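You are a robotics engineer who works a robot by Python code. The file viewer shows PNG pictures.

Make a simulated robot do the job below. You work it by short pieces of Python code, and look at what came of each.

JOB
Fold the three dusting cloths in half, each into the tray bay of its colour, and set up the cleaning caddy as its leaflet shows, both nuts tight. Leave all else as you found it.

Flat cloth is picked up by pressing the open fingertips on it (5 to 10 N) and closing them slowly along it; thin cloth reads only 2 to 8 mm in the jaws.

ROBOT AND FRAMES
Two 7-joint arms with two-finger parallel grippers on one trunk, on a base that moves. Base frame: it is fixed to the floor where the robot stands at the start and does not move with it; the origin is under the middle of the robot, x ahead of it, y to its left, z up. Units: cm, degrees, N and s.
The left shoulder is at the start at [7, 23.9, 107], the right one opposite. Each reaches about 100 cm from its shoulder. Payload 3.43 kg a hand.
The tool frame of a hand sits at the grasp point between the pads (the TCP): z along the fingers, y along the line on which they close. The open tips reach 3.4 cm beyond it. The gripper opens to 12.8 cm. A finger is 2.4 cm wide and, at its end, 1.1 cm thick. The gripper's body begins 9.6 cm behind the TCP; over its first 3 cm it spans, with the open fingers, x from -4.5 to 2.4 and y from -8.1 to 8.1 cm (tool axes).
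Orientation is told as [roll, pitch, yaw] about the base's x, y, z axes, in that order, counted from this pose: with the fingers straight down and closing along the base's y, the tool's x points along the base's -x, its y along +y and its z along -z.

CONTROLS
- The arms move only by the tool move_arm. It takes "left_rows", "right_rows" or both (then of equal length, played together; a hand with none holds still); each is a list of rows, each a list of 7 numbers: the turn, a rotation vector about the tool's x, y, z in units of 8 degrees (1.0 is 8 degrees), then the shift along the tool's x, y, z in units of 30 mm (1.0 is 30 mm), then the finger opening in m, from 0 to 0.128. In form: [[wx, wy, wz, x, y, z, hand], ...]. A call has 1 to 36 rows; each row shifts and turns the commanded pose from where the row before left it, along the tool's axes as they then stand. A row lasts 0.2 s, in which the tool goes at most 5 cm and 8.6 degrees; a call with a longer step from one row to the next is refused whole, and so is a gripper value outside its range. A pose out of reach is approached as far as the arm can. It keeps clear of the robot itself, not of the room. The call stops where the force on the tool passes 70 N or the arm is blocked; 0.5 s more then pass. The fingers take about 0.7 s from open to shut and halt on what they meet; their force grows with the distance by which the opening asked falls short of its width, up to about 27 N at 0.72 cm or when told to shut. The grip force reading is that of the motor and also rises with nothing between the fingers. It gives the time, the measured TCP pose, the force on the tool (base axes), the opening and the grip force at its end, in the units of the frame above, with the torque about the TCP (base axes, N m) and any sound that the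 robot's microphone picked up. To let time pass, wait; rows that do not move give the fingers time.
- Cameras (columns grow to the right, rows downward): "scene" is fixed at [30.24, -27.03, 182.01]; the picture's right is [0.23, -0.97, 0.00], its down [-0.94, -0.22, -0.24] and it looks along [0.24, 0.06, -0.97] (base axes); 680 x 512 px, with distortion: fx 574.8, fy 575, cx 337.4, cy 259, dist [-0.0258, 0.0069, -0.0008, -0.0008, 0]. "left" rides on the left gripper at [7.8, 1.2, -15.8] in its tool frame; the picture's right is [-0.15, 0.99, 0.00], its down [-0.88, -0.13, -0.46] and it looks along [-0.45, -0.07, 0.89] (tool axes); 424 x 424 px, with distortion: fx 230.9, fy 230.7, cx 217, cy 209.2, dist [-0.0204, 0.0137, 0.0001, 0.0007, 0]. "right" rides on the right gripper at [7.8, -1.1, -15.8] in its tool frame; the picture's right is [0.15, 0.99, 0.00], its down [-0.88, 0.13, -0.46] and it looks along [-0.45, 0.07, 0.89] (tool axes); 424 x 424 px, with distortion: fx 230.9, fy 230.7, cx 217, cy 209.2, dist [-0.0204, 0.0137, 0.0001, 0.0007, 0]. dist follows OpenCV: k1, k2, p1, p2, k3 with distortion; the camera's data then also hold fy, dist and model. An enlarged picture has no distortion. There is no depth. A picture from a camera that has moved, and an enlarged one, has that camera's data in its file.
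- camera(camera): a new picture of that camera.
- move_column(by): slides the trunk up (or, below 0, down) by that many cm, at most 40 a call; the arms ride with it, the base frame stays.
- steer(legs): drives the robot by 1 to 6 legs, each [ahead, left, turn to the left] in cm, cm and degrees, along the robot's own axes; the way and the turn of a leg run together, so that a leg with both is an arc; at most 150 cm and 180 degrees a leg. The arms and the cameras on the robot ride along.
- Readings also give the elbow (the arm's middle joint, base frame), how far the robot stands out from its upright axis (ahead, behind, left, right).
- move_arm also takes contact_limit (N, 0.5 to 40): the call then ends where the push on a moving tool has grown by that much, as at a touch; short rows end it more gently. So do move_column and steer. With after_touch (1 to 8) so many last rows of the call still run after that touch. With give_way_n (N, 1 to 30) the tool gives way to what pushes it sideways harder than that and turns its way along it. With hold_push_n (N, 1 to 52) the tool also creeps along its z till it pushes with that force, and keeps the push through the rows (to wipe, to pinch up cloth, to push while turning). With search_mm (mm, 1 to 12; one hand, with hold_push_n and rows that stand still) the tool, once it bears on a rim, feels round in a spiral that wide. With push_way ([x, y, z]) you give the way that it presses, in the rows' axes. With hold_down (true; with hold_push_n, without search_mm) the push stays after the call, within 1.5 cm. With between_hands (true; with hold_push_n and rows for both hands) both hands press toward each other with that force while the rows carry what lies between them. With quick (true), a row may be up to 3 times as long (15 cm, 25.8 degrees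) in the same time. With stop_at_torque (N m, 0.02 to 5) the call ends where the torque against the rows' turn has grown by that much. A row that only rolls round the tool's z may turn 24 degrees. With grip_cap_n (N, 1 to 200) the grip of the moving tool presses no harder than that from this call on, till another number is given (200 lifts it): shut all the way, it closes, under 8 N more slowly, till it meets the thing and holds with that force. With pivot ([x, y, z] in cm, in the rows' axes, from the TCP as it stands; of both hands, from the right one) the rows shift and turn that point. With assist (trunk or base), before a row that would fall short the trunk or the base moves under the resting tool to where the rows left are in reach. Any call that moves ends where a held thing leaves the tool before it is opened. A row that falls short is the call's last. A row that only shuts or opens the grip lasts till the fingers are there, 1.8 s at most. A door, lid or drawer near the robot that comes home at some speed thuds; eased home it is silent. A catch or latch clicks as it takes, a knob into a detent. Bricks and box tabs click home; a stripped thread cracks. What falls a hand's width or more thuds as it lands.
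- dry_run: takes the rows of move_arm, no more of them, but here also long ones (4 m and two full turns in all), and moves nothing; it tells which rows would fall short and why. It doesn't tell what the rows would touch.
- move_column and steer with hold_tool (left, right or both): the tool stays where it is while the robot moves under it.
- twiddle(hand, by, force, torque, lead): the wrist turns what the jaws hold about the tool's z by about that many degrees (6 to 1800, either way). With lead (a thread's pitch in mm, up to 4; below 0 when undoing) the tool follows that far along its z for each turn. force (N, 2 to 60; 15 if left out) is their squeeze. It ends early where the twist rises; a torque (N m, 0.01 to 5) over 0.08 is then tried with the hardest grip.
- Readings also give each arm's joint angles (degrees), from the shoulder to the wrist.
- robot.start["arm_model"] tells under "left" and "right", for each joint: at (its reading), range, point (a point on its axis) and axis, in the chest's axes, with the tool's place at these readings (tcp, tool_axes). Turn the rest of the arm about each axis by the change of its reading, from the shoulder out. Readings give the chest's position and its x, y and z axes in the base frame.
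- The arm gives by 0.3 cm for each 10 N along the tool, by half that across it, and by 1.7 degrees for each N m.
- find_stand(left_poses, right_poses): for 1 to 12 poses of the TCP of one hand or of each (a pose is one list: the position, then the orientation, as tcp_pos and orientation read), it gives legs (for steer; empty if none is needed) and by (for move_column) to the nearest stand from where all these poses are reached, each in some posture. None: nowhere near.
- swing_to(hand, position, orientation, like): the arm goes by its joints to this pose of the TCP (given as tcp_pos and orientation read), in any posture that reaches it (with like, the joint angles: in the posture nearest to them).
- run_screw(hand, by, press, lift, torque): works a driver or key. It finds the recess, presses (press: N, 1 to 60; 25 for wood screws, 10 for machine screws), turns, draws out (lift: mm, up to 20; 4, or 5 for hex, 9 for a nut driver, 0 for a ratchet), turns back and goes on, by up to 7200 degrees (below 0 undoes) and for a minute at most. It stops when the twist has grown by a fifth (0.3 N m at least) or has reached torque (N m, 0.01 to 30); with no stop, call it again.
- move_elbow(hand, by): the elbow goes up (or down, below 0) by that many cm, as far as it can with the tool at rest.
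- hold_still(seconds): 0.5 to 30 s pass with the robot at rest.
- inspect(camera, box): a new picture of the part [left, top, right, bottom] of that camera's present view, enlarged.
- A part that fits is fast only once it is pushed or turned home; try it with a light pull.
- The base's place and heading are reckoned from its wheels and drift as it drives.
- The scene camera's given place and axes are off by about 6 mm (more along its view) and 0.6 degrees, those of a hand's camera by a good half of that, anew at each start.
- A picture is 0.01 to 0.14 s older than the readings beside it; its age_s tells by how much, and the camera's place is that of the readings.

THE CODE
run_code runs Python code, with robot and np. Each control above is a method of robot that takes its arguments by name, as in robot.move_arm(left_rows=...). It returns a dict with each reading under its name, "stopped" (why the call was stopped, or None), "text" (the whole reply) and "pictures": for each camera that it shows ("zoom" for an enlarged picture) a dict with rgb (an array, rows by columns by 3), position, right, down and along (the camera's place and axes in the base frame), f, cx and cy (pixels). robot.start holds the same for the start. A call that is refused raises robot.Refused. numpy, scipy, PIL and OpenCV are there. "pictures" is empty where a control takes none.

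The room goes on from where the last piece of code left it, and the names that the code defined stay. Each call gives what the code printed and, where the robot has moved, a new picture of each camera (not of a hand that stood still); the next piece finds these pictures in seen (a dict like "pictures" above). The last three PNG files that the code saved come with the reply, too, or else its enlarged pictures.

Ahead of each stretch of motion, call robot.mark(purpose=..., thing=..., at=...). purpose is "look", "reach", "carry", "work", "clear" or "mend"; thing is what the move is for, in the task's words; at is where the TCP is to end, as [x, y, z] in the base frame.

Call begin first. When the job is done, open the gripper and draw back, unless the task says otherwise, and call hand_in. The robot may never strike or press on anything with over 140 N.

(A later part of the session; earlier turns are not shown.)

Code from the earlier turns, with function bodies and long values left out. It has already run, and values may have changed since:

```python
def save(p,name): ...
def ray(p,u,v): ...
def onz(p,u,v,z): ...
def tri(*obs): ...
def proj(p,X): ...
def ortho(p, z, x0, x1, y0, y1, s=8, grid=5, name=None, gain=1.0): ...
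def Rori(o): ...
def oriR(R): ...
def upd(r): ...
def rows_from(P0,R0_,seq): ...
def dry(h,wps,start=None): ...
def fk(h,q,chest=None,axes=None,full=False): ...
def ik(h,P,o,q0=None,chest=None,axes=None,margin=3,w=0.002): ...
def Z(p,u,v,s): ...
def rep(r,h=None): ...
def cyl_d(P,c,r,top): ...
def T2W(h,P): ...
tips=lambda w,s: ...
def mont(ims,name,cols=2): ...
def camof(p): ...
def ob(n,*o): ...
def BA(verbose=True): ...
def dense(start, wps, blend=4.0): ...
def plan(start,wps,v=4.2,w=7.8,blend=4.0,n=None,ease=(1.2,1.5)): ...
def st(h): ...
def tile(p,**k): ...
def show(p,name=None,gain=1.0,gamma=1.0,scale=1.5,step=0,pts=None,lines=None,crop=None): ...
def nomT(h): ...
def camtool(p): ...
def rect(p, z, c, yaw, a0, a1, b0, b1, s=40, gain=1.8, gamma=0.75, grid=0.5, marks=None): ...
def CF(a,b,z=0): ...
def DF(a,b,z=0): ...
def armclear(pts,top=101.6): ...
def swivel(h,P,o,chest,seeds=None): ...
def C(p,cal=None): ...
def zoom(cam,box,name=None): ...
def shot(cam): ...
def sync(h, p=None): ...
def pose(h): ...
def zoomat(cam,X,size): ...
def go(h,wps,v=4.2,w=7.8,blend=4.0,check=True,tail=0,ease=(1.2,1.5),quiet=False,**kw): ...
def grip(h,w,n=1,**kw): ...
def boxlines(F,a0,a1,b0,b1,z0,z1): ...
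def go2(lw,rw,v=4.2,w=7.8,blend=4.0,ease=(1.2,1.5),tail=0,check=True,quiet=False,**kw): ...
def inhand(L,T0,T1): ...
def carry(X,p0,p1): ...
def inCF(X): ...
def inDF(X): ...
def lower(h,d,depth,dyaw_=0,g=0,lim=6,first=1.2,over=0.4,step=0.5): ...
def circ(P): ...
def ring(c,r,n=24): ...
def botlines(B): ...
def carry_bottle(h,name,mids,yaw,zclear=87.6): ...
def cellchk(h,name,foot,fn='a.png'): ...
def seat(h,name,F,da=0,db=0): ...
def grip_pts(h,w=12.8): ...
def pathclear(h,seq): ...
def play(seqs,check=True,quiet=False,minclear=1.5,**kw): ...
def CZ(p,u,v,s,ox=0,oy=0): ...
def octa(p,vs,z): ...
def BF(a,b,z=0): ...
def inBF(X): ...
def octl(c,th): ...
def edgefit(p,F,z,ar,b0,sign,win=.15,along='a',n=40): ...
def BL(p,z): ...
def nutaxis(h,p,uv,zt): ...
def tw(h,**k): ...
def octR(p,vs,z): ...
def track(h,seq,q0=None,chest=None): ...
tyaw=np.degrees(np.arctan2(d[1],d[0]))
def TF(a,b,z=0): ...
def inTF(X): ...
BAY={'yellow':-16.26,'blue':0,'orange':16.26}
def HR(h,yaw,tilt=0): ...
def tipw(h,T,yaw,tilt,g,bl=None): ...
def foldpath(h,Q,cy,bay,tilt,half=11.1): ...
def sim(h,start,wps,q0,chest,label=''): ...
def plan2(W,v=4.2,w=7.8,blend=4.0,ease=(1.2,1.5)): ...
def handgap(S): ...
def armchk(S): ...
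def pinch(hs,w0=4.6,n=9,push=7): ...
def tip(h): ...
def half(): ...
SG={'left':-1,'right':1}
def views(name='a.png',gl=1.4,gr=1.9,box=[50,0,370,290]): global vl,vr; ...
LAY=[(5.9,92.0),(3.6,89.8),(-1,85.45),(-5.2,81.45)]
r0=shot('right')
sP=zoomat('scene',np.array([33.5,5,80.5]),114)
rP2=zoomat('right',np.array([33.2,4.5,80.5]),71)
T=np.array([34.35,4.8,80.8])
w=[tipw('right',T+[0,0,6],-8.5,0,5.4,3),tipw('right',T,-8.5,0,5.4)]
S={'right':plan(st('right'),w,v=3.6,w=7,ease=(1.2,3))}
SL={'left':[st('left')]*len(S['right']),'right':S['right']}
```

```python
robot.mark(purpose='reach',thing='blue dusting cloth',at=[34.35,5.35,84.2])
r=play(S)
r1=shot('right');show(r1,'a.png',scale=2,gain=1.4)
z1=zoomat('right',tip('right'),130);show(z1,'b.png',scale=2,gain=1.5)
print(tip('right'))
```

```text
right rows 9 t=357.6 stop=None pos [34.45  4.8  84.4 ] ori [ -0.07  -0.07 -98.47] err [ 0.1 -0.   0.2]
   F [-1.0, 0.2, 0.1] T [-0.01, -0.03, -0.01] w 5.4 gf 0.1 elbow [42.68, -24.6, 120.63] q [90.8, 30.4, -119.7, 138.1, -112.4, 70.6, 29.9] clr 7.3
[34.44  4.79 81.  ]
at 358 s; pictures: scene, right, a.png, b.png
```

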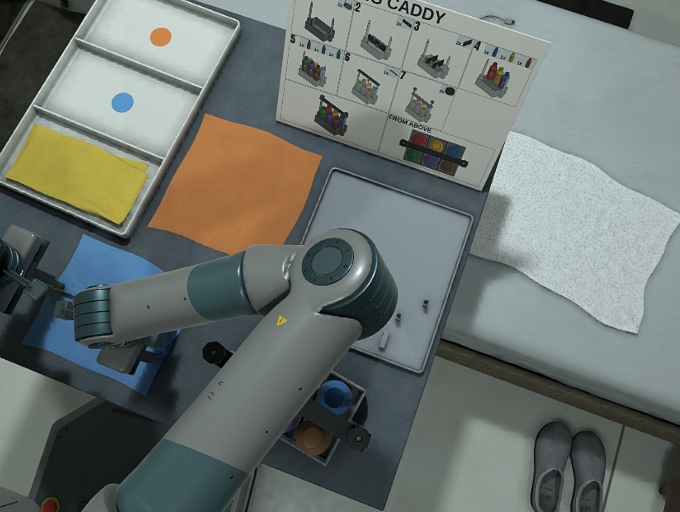

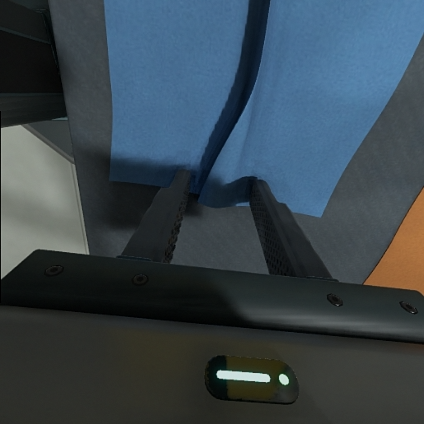

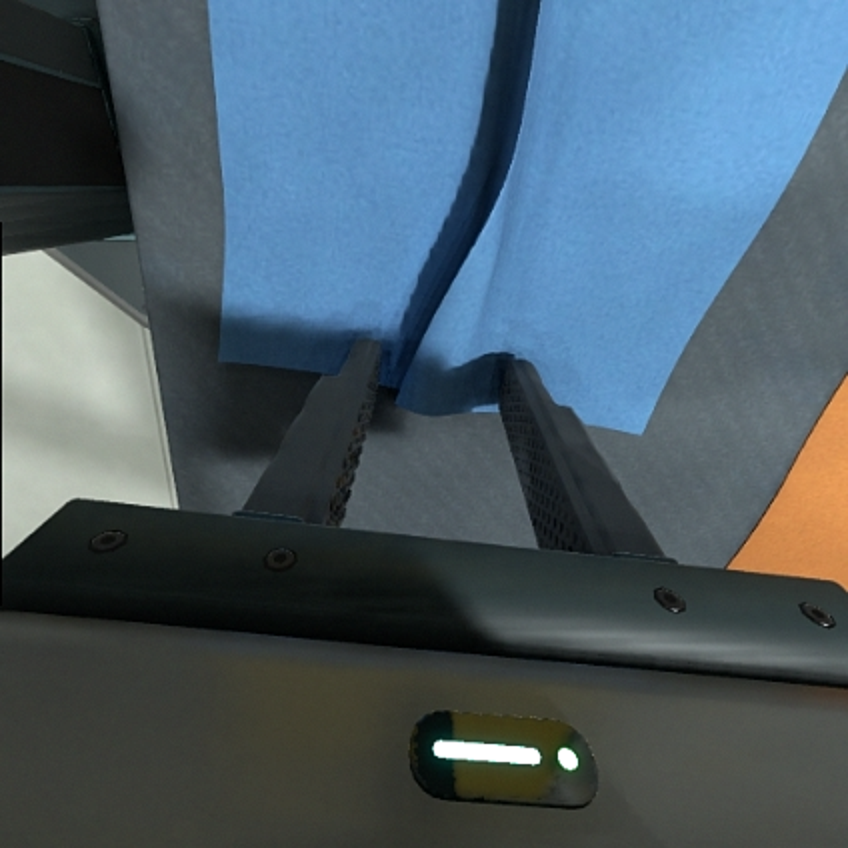

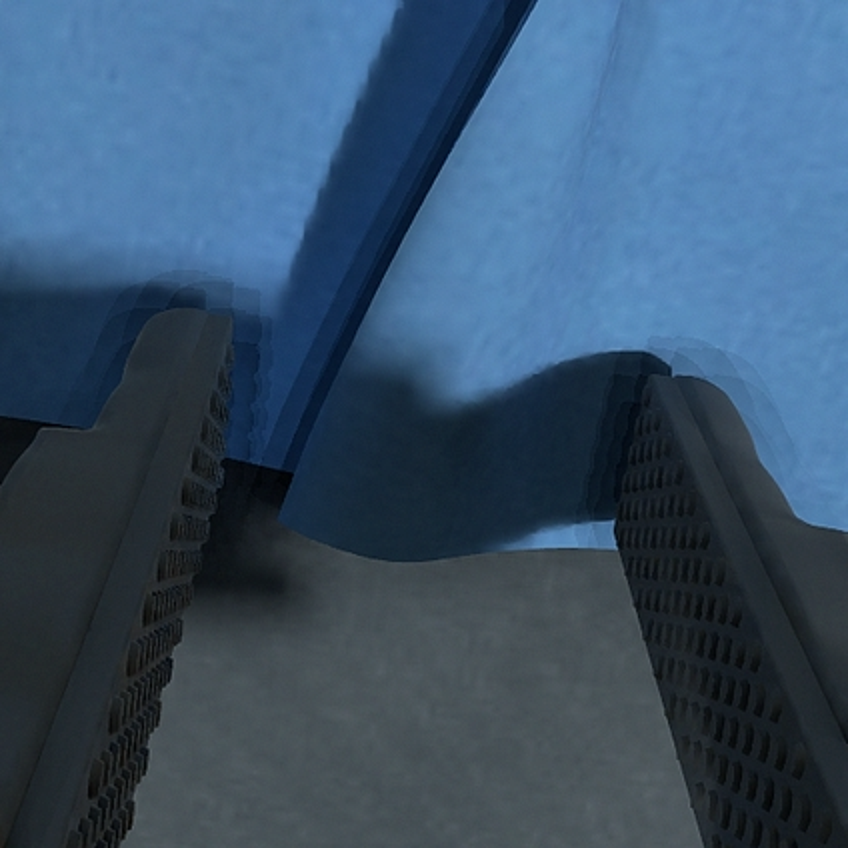

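```python
robot.mark(purpose='work',thing='blue dusting cloth',at=[34.35,5.35,84.2])
P,R=pose('right')
P2=np.array([34.4,4.8,84.15])
seq=[(P2,R,float(g)) for g in np.linspace(5.4,0,9)[1:]]+[(P2,R,0.0)]*2
r=play({'right':seq},check=False)
z1=zoomat('right',tip('right'),200);show(z1,'b.png',scale=2,gain=1.5)
r1=shot('right')
ortho(C(r1),80.15,20,52,-4,32,s=22,grid=2,name='a.png',gain=1.3)
zz=zoomat('scene',np.array([45,-27,81]),130);show(zz,'c.png',scale=1.3,gain=1.3)
print(tip('right'),tip('left'),half())
```

```text
right rows 10 t=361.0 stop=None pos [34.37  4.79 84.14] ori [ -0.11   0.08 -98.42] err [-0.03 -0.01 -0.01]
   F [0.7, 0.6, 0.2] T [0.03, 0.02, 0.01] w 0.82 gf 22.7 elbow [42.7, -24.69, 120.31] q [90.3, 30.5, -119.8, 138.1, -113.0, 70.5, 30.0] clr 7.0
[34.37  4.8  80.74] [38.79 26.65 80.58] 11.148442296953542
at 361 s; pictures: scene, right, b.png, a.png, c.png
```

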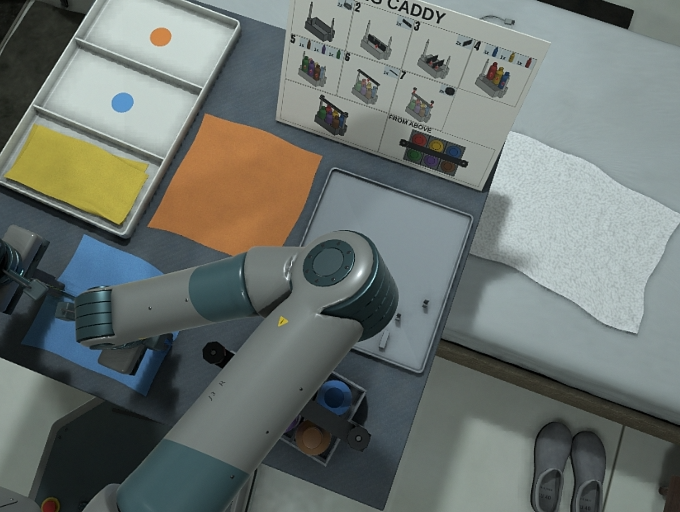

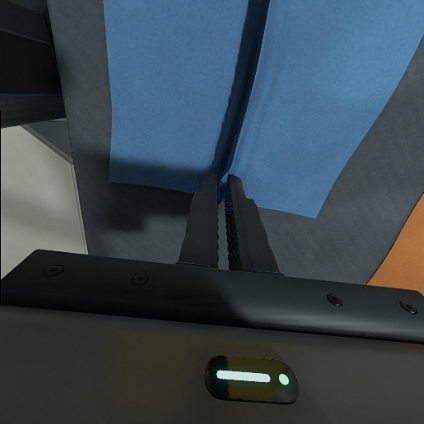

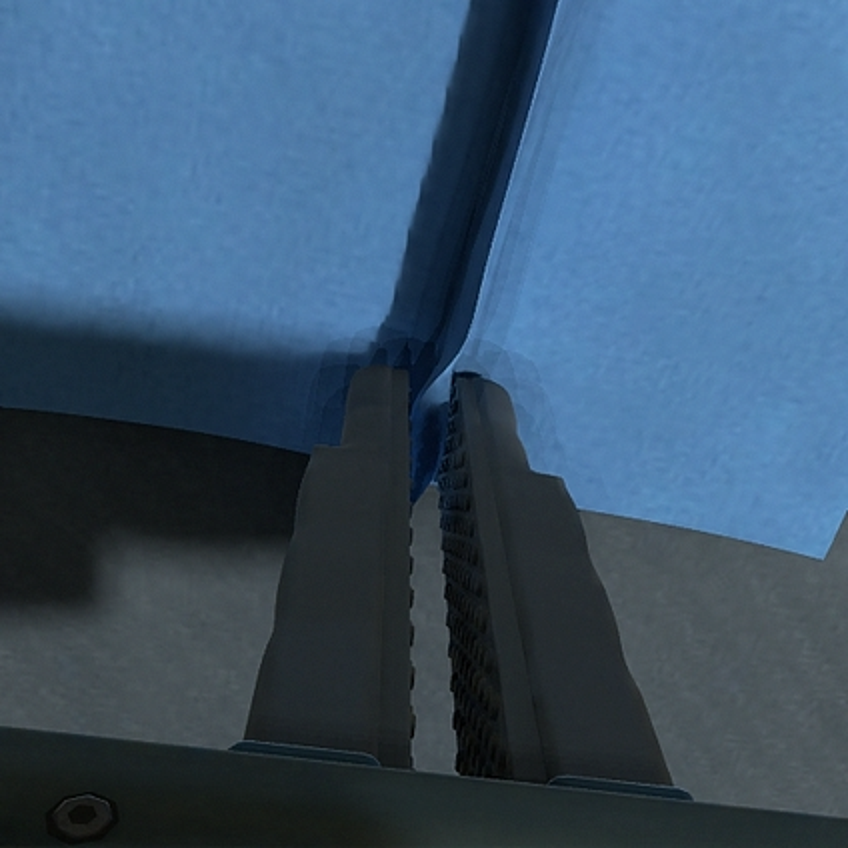

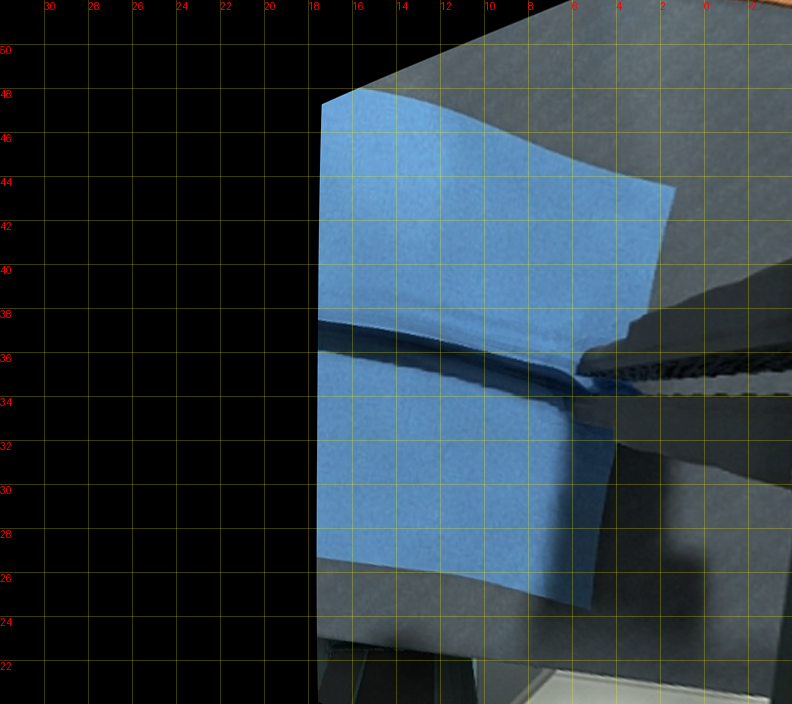

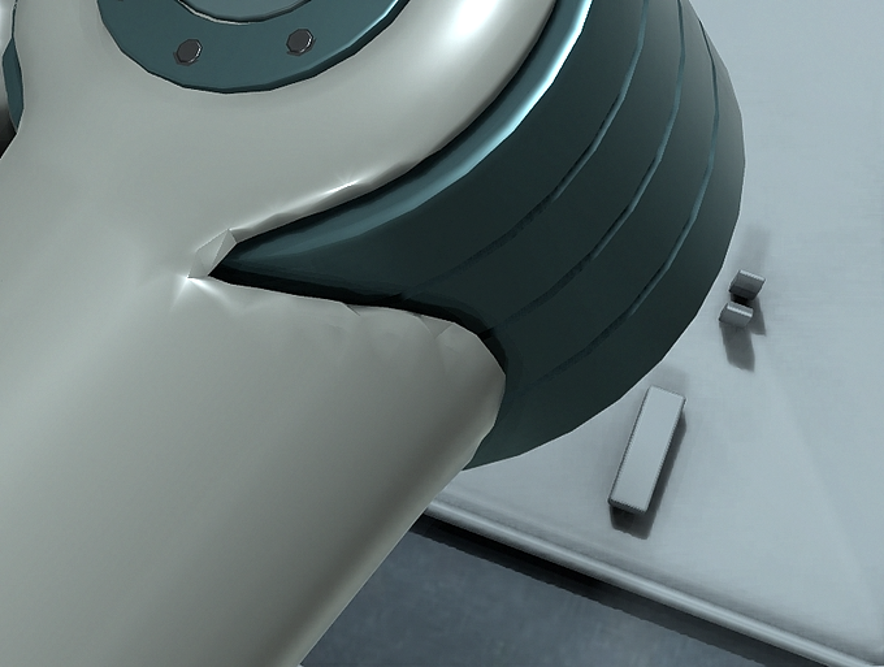

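```python
zz=zoomat('scene',TF(0,-16.26,80.5),170)
I=rect(zz,80.55,TF(0,-16.26,0)[:2],tyaw,-17,17,-11,11,s=28,grid=2,gain=1.2);I.save('a.png')
print(BAY,tyaw,LAY)
```

```text
{'yellow': -16.26, 'blue': 0, 'orange': 16.26} -10.101259817187124 [(5.9, 92.0), (3.6, 89.8), (-1, 85.45), (-5.2, 81.45)]
at 361 s; pictures: a.png
```

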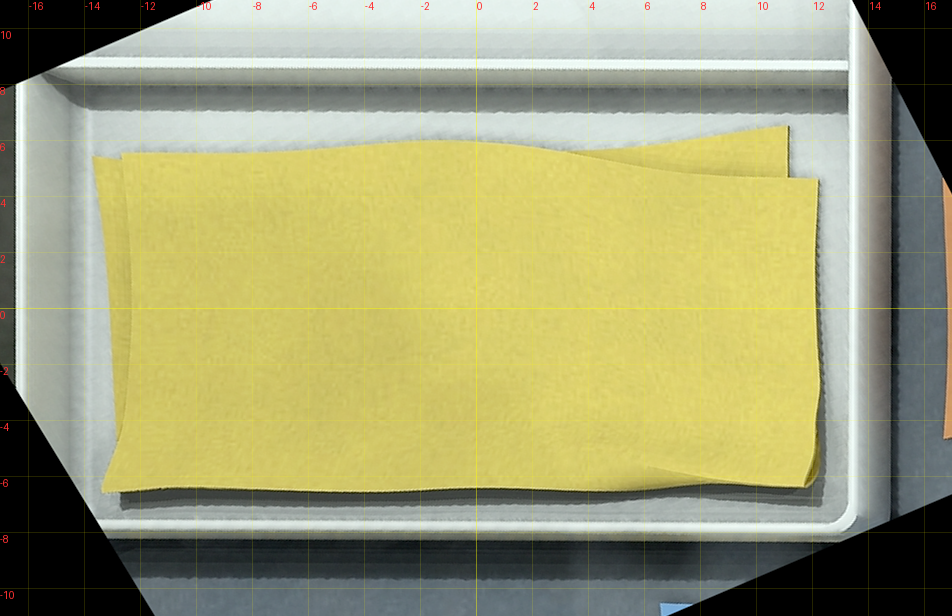

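```python
hf=half();print(hf)
def carryW(b0,tilt,hf,up=16.5):
    W={}
    for h in ('left','right'):
        cy=oriR(pose(h)[1])[2]+(-90 if h=='left' else 90)
        W[h]=[tipw(h,tip(h)+[0,0,up],cy,0,0,5),tipw(h,TF(SG[h]*hf,b0+6.0,97),tyaw,tilt,0,2),tipw(h,TF(SG[h]*hf,b0+6.2,94),tyaw,tilt,0)]
    return W
for tilt in (0,10,15,20):
    W=carryW(0,tilt,hf);S=plan2(W,v=2.6,ease=(2,4));print(tilt,len(S['left']));armchk(S)
```

```text
11.148442296953542
0 28
left ik err 2.58 arm clear 31.0 min elbow z 111 end q [ 90.   0. -96.  10. -84.  82. -91.]
right ik err 1.72 arm clear 6.5 min elbow z 121 end q [  90.  -11. -104.   10.  -76.   83.  -60.]
hand gap 2.3
10 28
left ik err 0.00 arm clear 31.0 min elbow z 111 end q [ 88.   5. -85.  20. -96.  80. -85.]
right ik err 0.00 arm clear 6.5 min elbow z 121 end q [  93.   -3. -106.   31.  -82.   77.  -46.]
hand gap 2.3
15 28
left ik err 0.00 arm clear 31.0 min elbow z 111 end q [ 87.  14. -85.  40. -99.  76. -74.]
right ik err 0.00 arm clear 6.5 min elbow z 121 end q [  95.    1. -107.   44.  -86.   72.  -36.]
hand gap 2.3
20 28
left ik err 0.00 arm clear 31.0 min elbow z 111 end q [  86.   19.  -85.   51. -103.   72.  -67.]
right ik err 0.00 arm clear 6.5 min elbow z 121 end q [  96.    4. -109.   53.  -92.   68.  -28.]
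hand gap 2.3
at 361 s; pictures: none, as the robot has not moved
```

```python
W=carryW(0,15,hf)
S=plan2(W,v=2.5,ease=(2,4))
robot.mark(purpose='carry',thing='blue dusting cloth',at=[float(x) for x in S['left'][-1][0]])
r=play(S)
l1=shot('left');r1=shot('right')
zz=zoomat('scene',TF(0,3,84),200);show(zz,'a.png',scale=1.4,gain=1.1)
mont([show(l1,scale=1.5,gain=1.2),show(r1,scale=1.5,gain=1.3)]).save('b.png') if False else None
show(l1,'b.png',scale=2,gain=1.1);show(r1,'c.png',scale=2,gain=1.3)
```

```text
left rows 29 t=368.0 stop=None pos [84.51 37.05 97.12] ori [-14.76   0.17  80.14] err [-0.03 -0.04 -0.17]
   F [-0.5, -1.4, 0.8] T [0.02, 0.04, -0.01] w 0.25 gf 27.2 elbow [46.18, 50.74, 119.95] q [87.5, 15.7, -85.1, 42.5, -99.0, 76.5, -72.9] clr 54.5
right rows 29 t=368.0 stop=None pos [80.61 15.05 97.3 ] ori [  14.8    -0.18 -100.03] err [-0.03 -0.08  0.02]
   F [0.2, 1.2, -0.1] T [0.04, 0.0, -0.01] w 0.83 gf 23.2 elbow [47.21, -3.46, 124.76] q [95.2, 1.4, -107.5, 45.5, -86.5, 72.5, -35.0] clr 17.7
at 368 s; pictures: scene, right, left, a.png, b.png, c.png
```

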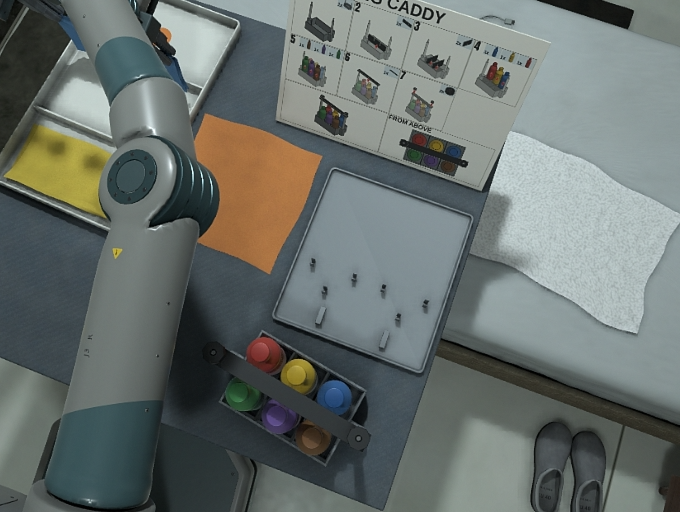

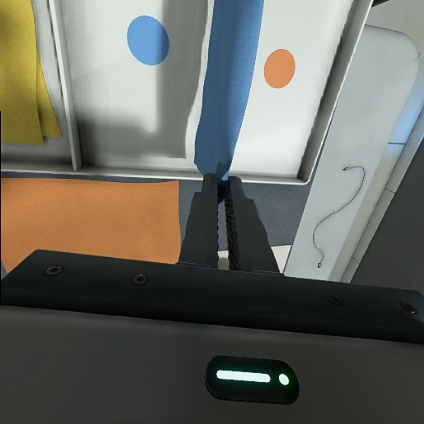

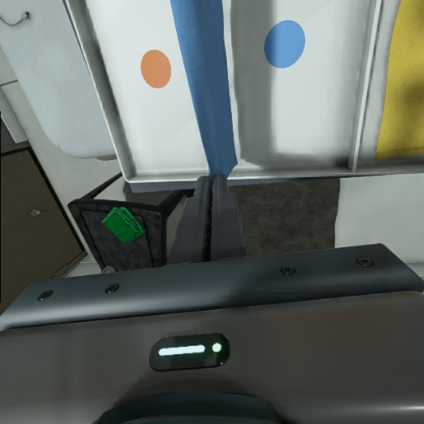

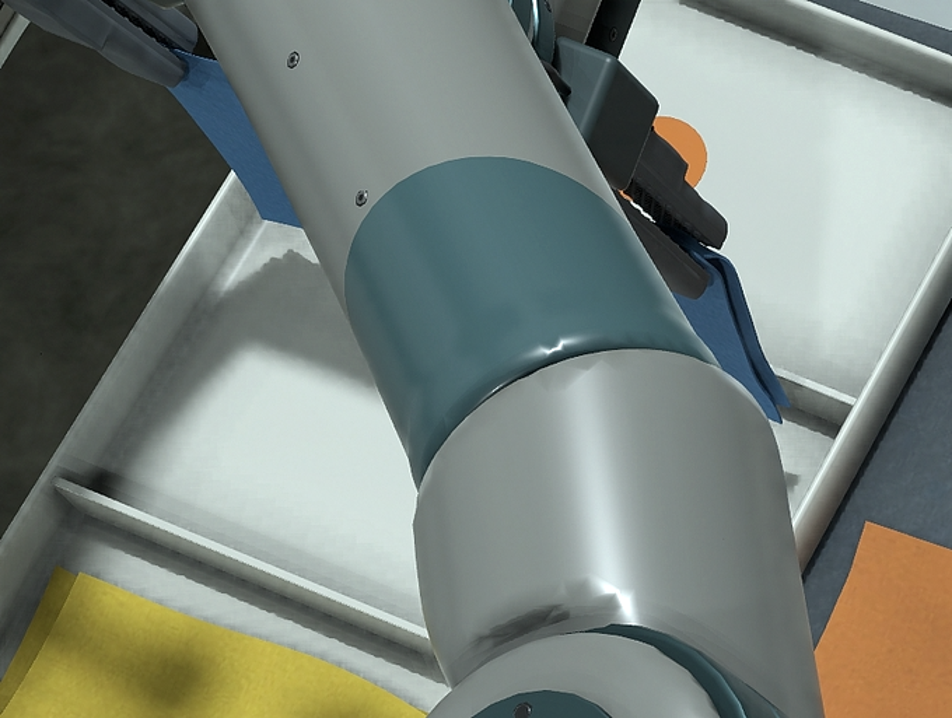

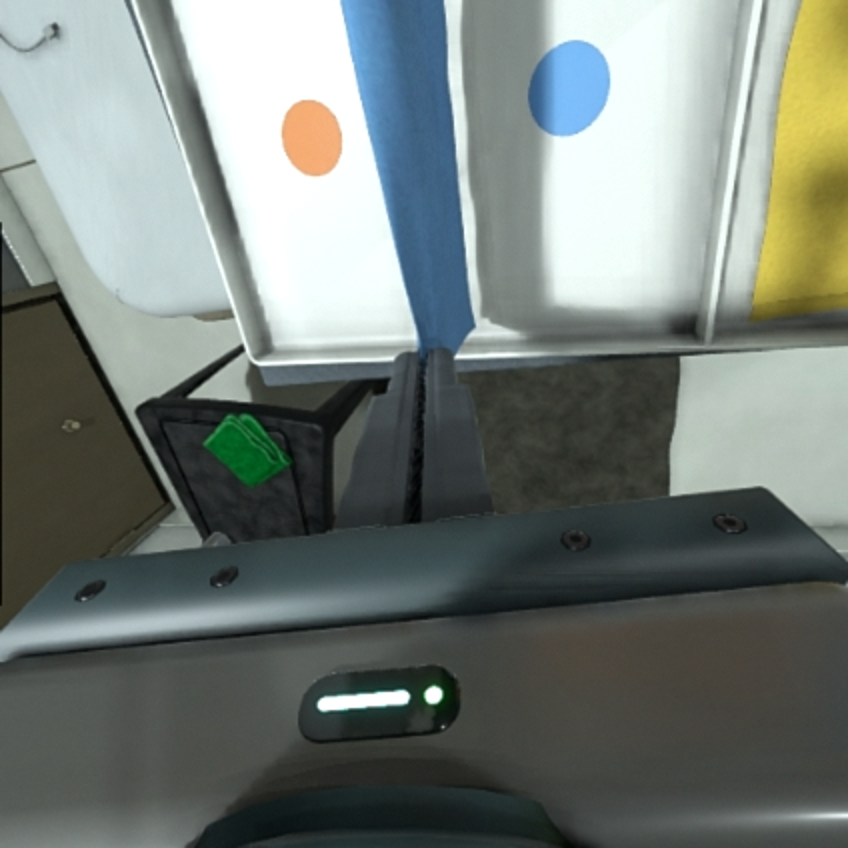

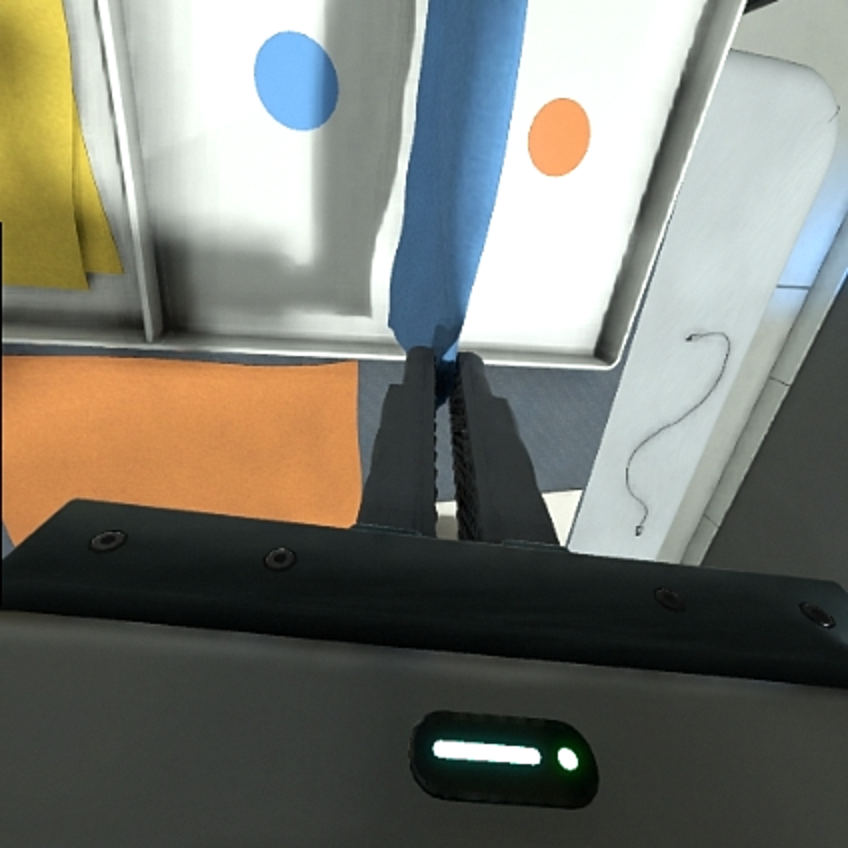

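```python
A=tri((C(zz),263/1.4,218/1.4),(C(l1),474/2,326/2));B=tri((C(zz),781/1.4,422/1.4),(C(r1),388/2,326/2))
print(A,inTF(A[0]));print(B,inTF(B[0]))
print(inTF(onz(C(zz),789/1.4,403/1.4,B[0][2]+0.3)))
print([inTF(tip(h)) for h in ('left','right')])
# check of frames: the blue dot in the three views
print(inTF(onz(C(l1),569/2,87/2,80.35)),inTF(onz(C(r1),296.5/2,80/2,80.35)),inTF(onz(C(l1),312/2,138/2,80.35)),inTF(onz(C(r1),559.5/2,137/2,80.35)))
```

```text
(array([85.38, 38.06, 82.87]), [0.05, 0.05]) [-12.25   5.97  82.87]
(array([80.79, 13.86, 83.53]), [0.06, 0.06]) [12.38  5.7  83.53]
[12.43  6.41 83.83]
[array([-11.1 ,   6.16,  93.83]), array([11.25,  6.18, 94.01])]
[ 0.29 -0.06 80.35] [ 0.04  0.02 80.35] [ 0.23 16.04 80.35] [ 0.15 16.22 80.35]
at 368 s; pictures: none, as the robot has not moved
```

```python
W={}
for h in ('left','right'):
    dz,db=(0,0) if h=='left' else (-0.4,0.45)
    pts=[(5.9,92.0+dz,14),(3.6,89.8+dz,12),(-1+db/2,85.45+dz/2,8),(-5.2+db,81.45,4)]
    W[h]=[tipw(h,TF(SG[h]*hf,b,z),tyaw,t,0,1.5) for b,z,t in pts]
S=plan2(W,v=1.3,ease=(1.5,3));armchk(S)
robot.mark(purpose='work',thing='blue dusting cloth',at=[float(x) for x in S['left'][-1][0]])
r=play(S,contact_limit=None) if False else play(S)
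l1=shot('left');r1=shot('right')
show(l1,'b.png',scale=2,gain=1.1);show(r1,'c.png',scale=2,gain=1.3)
print([inTF(tip(h)) for h in ('left','right')])
```

```text
left ik err 0.00 arm clear 53.8 min elbow z 114 end q [  79.   24.  -89.   62. -100.   78.  -61.]
right ik err 0.00 arm clear 12.9 min elbow z 119 end q [  88.    6. -110.   61.  -86.   69.  -24.]
hand gap 2.3
left rows 15 t=372.3 stop=None pos [74.02 39.03 84.86] ori [-4.02 -0.07 79.98] err [0.07 0.05 0.02]
   F [-0.6, -0.6, 0.3] T [-0.04, 0.02, -0.01] w 0.25 gf 26.6 elbow [43.29, 58.12, 114.18] q [78.6, 25.3, -88.8, 62.8, -99.7, 78.3, -61.7] clr 56.0
right rows 15 t=372.3 stop=None pos [70.46 16.91 84.65] ori [   4.19    0.1  -100.43] err [-0.03 -0.04 -0.19]
   F [-0.8, -0.2, 0.2] T [0.01, 0.0, 0.01] w 0.83 gf 23.1 elbow [46.93, -7.06, 118.91] q [87.5, 5.7, -109.2, 61.4, -86.9, 69.8, -23.2] clr 13.5
[array([-11.22,  -5.14,  81.47]), array([11.18, -4.76, 81.26])]
at 372 s; pictures: scene, right, left, b.png, c.png
```

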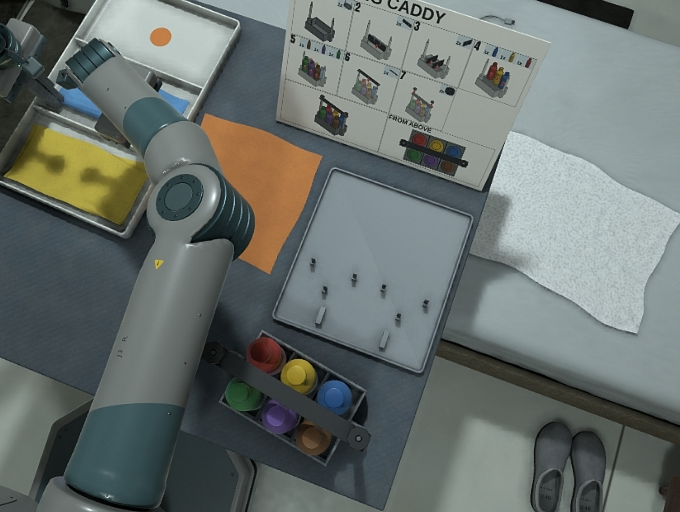

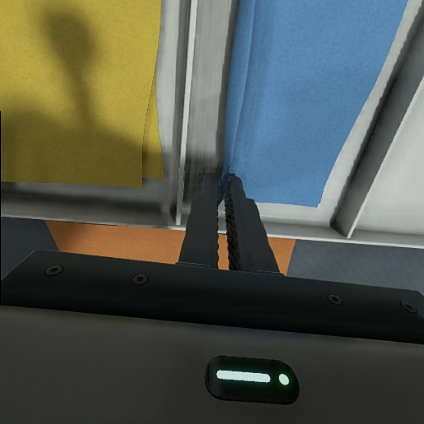

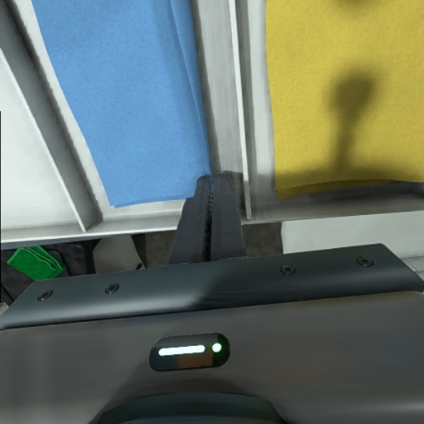

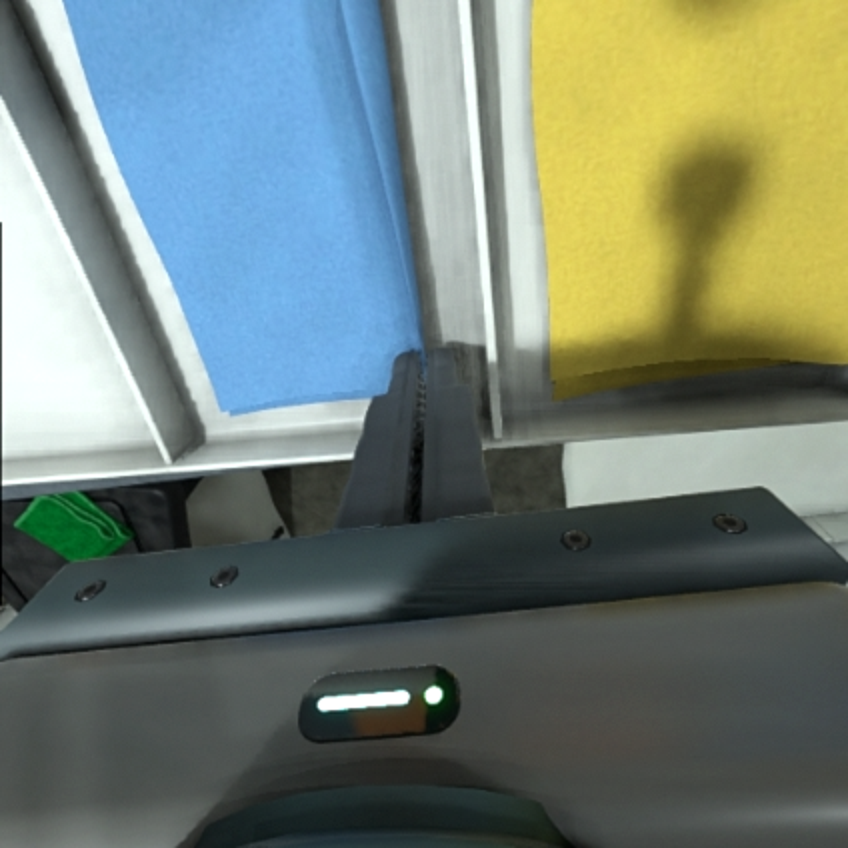

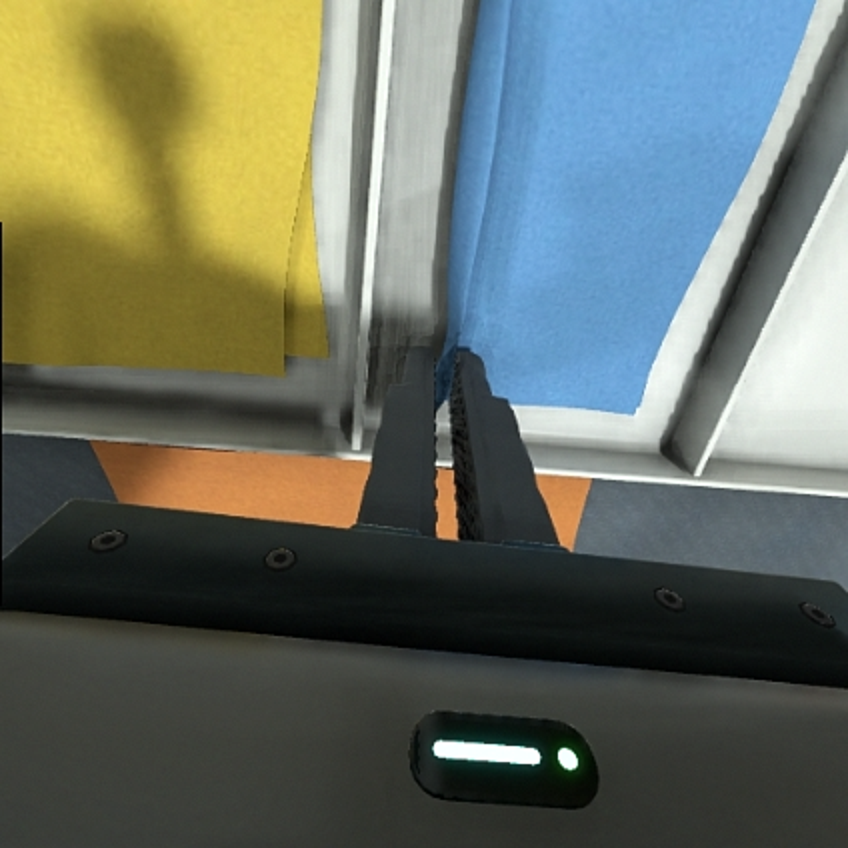

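```python
S={}
for h in ('left','right'):
    g=1.8 if h=='left' else 2.2
    P,R=st(h)[:2];T=tip(h);a,b,z=inTF(T)
    s0=[(P,R,g*0.6+0.4),(P,R,g)]
    w=[tipw(h,TF(a,b-0.1,z+1.3),tyaw,3,g,0.5),tipw(h,TF(a,b-0.7,z+3.8),tyaw,2,g,1),tipw(h,TF(a,b-1.5,z+11),tyaw,0,3.0)]
    S[h]=(s0,w)
n=max(len(plan(S[h][0][-1],S[h][1],v=2.4,w=7,ease=(3,1.5))) for h in S)
S={h:S[h][0]+plan(S[h][0][-1],S[h][1],v=2.4,w=7,n=n,ease=(3,1.5)) for h in S}
armchk(S)
robot.mark(purpose='clear',thing='blue dusting cloth',at=[float(x) for x in S['left'][-1][0]])
r=play(S)
l1=shot('left');r1=shot('right')
show(l1,'b.png',scale=2,gain=1.1);show(r1,'c.png',scale=2,gain=1.3)
```

```text
left ik err 0.00 arm clear 55.7 min elbow z 114 end q [ 87.  25. -87.  65. -94.  90. -61.]
right ik err 0.00 arm clear 12.7 min elbow z 119 end q [  95.    8. -105.   65.  -79.   79.  -25.]
hand gap 2.4
left rows 9 t=375.6 stop=None pos [73.02 39.3  95.77] ori [-0.14  0.3  79.49] err [ 0.23  0.05 -0.1 ]
   F [0.2, 0.4, 0.2] T [0.02, 0.01, -0.01] w 3.03 gf 0.1 elbow [44.22, 58.57, 119.64] q [86.5, 26.5, -86.1, 65.6, -93.8, 90.3, -61.6] clr 56.3
right rows 9 t=375.6 stop=None pos [69.39 17.29 95.7 ] ori [ -0.15  -0.03 -99.99] err [0.16 0.16 0.03]
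   F [-0.4, -0.3, -0.1] T [0.02, -0.05, 0.01] w 2.95 gf 0.0 elbow [47.17, -7.37, 125.53] q [95.6, 7.0, -105.3, 63.7, -78.5, 79.4, -25.0] clr 17.8
at 376 s; pictures: scene, right, left, b.png, c.png
```

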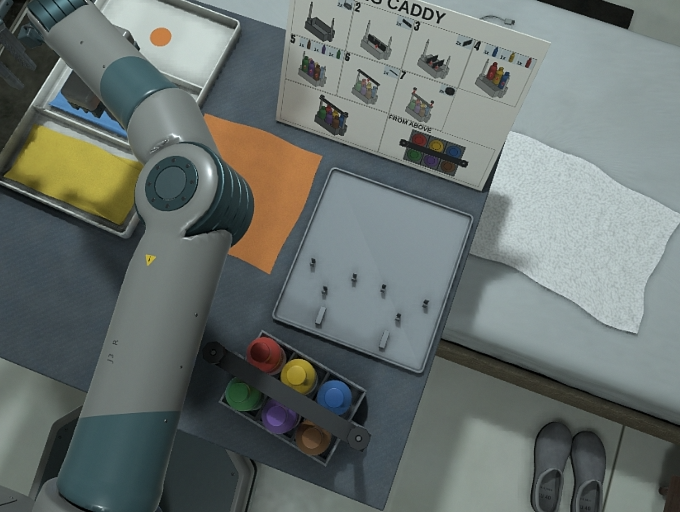

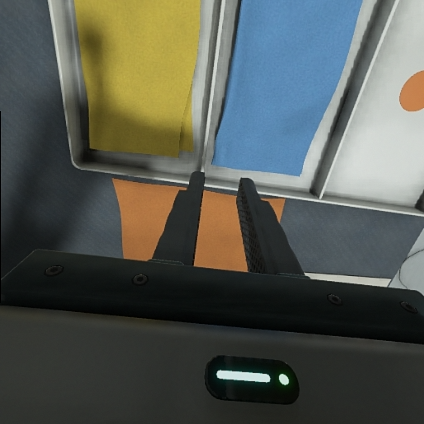

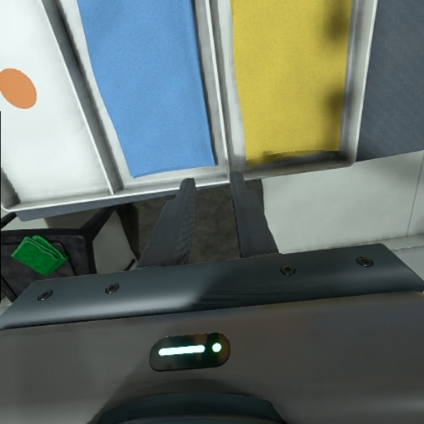

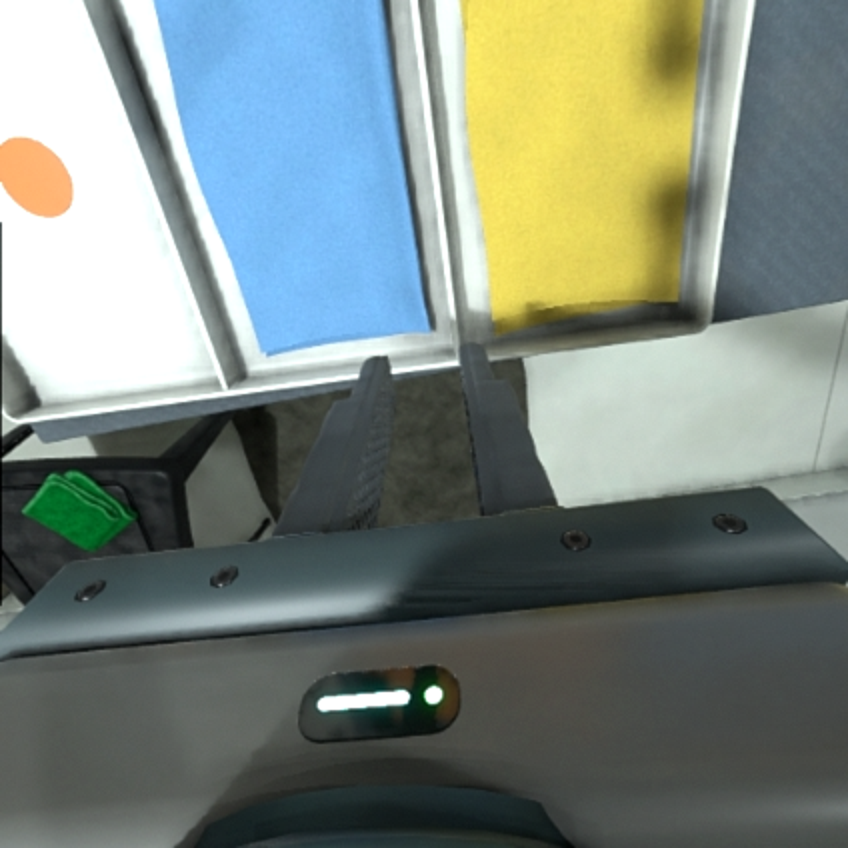

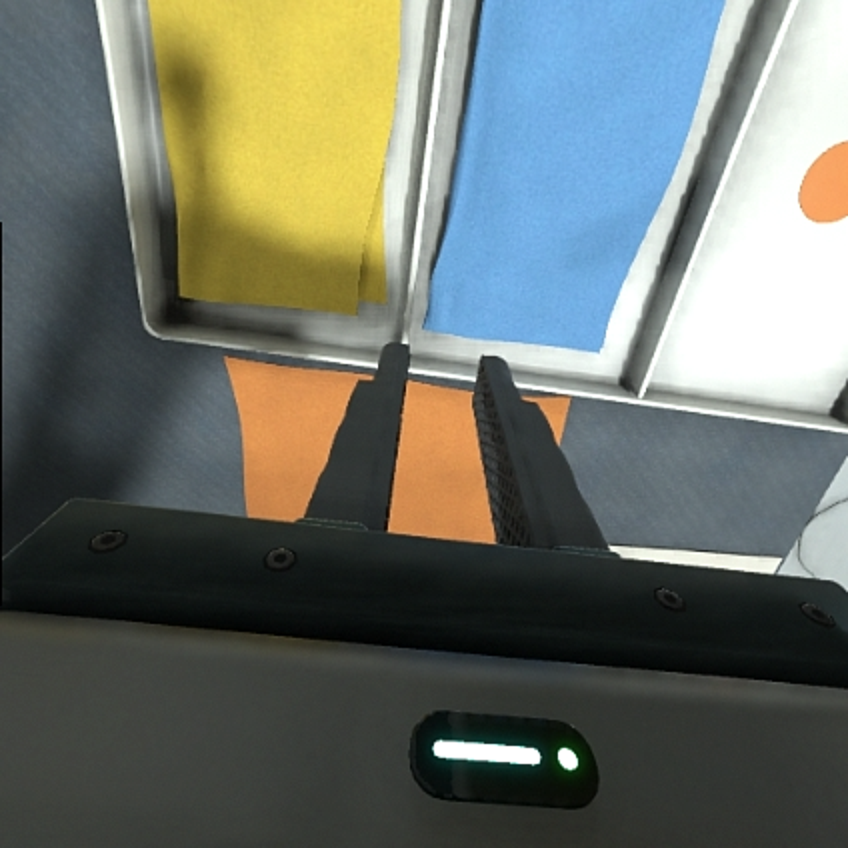

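```python
s1=shot('scene')
Ia=ortho(C(s0),80.15,44,86,-22,22,s=20,grid=2,gain=1.2);Ib=ortho(C(s1),80.15,44,86,-22,22,s=20,grid=2,gain=1.2)
Ia.save('a.png');Ib.save('b.png')
ortho(C(r1),80.15,44,86,-2,42,s=20,grid=2,gain=1.3,name='c.png')
```

```text
Traceback (most recent call last):
  File "code122", line 2, in <module>
    Ia=ortho(C(s0),80.15,44,86,-22,22,s=20,grid=2,gain=1.2);Ib=ortho(C(s1),80.15,44,86,-22,22,s=20,grid=2,gain=1.2)
             ~^^^^
  File "code37", line 5, in C
    if p.get('fixed'):return p
       ^^^^^
AttributeError: 'list' object has no attribute 'get'
at 376 s; pictures: none, as the robot has not moved
```

```python
ps=robot.start['pictures']['scene'];ps['cam']='scene'
ortho(C(ps),80.15,44,86,-22,22,s=20,grid=2,gain=1.2,name='a.png');ortho(C(s1),80.15,44,86,-22,22,s=20,grid=2,gain=1.2,name='b.png')
ortho(C(r1),80.15,44,86,-2,42,s=20,grid=2,gain=1.3,name='c.png')
```

```text
at 376 s; pictures: a.png, b.png, c.png
```

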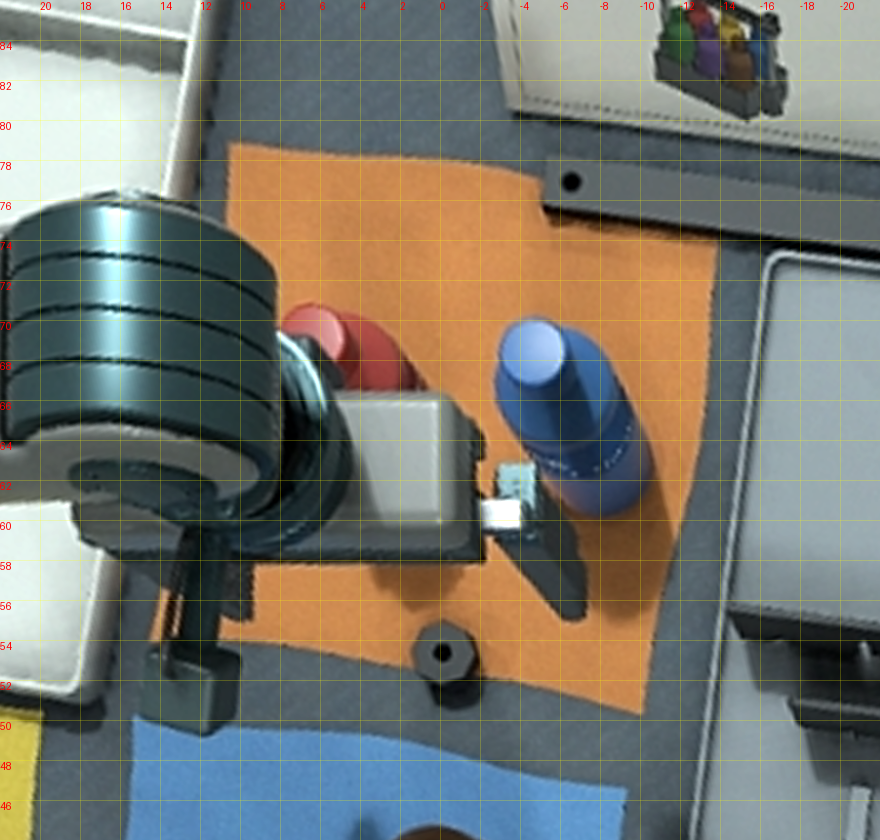

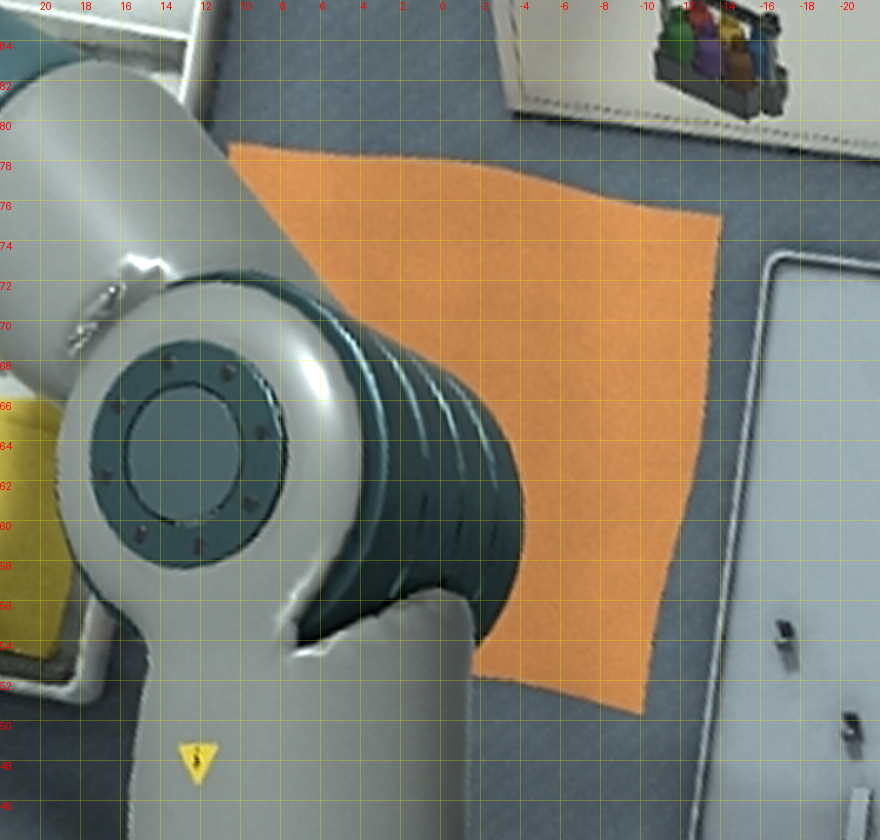

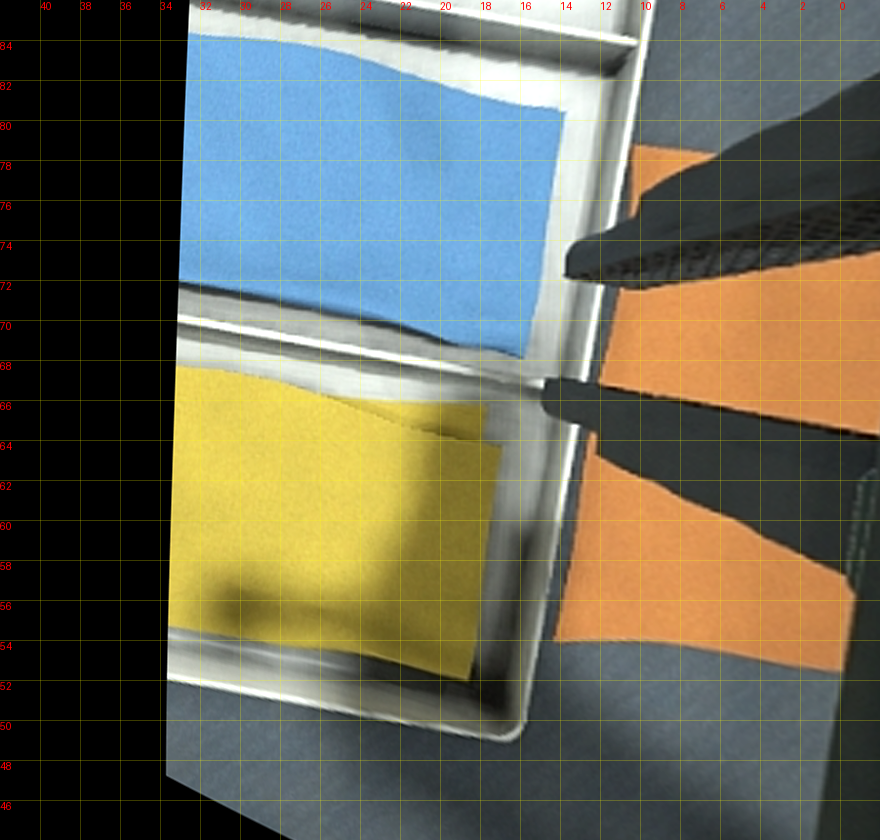

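```python
Q={'left':np.array([66.15,10.72,80.55]),'right':np.array([62.88,-11.46,80.55])};cyO=-8.6
W={h:[tipw(h,Q[h]+[0,0,10.5],cyO,0,4.6,5),tipw(h,Q[h],cyO,0,4.6)] for h in Q}
S=plan2(W,v=4.0,ease=(1.5,3));armchk(S)
for h in S: print(h,pathclear(h,S[h]),[np.round(s[0],1).tolist() for s in S[h]][-7:])
```

```text
left ik err 0.00 arm clear 32.8 min elbow z 112 end q [  78.   -2.  -91.   56. -100.   83.  -40.]
right ik err 0.00 arm clear 14.8 min elbow z 120 end q [  90.   41. -112.   87.  -89.   67.  -36.]
hand gap 2.4
left {'postL': 27.9, 'postR': 45.6, 'mid': 30.9, 'midL': 26.9, 'midR': 36.2} [[68.2, 19.4, 94.8], [67.3, 15.6, 94.7], [66.5, 12.1, 93.4], [66.2, 10.7, 89.8], [66.2, 10.7, 86.6], [66.2, 10.7, 84.6], [66.2, 10.7, 84.0]]
right {'postL': 21.1, 'postR': 31.4, 'mid': 19.2, 'midL': 17.5, 'midR': 23.0} [[64.9, -2.8, 94.8], [64.0, -6.6, 94.7], [63.2, -10.1, 93.4], [62.9, -11.5, 89.8], [62.9, -11.5, 86.6], [62.9, -11.5, 84.6], [62.9, -11.5, 84.0]]
at 376 s; pictures: none, as the robot has not moved
```

```python
robot.mark(purpose='reach',thing='orange dusting cloth',at=[float(x) for x in S['left'][-1][0]])
r=play(S)
l1=shot('left');r1=shot('right')
ortho(C(l1),80.15,48,84,-2,20,s=24,grid=2,gain=1.2,name='a.png');ortho(C(r1),80.15,46,82,-20,2,s=24,grid=2,gain=1.3,name='b.png')
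print(tip('left'),tip('right'))
```

```text
left rows 12 t=379.5 stop=None pos [66.1  10.62 84.02] ori [-0.01 -0.17 81.51] err [-0.05 -0.1   0.07]
   F [0.0, -0.2, -0.7] T [0.01, -0.01, 0.01] w 4.53 gf 0.1 elbow [46.56, 38.85, 112.97] q [77.9, -0.7, -91.3, 58.6, -100.1, 82.7, -38.4] clr 32.9
right rows 12 t=379.5 stop=None pos [ 62.9  -11.58  83.97] ori [ -0.02   0.01 -98.84] err [ 0.02 -0.12  0.02]
   F [0.1, -0.3, 0.0] T [-0.02, -0.02, 0.01] w 4.54 gf 0.1 elbow [38.7, -31.46, 120.54] q [89.9, 41.1, -111.9, 88.1, -89.6, 67.9, -34.2] clr 15.3
[66.1  10.63 80.62] [ 62.9  -11.58  80.57]
at 379 s; pictures: scene, right, left, a.png, b.png
```

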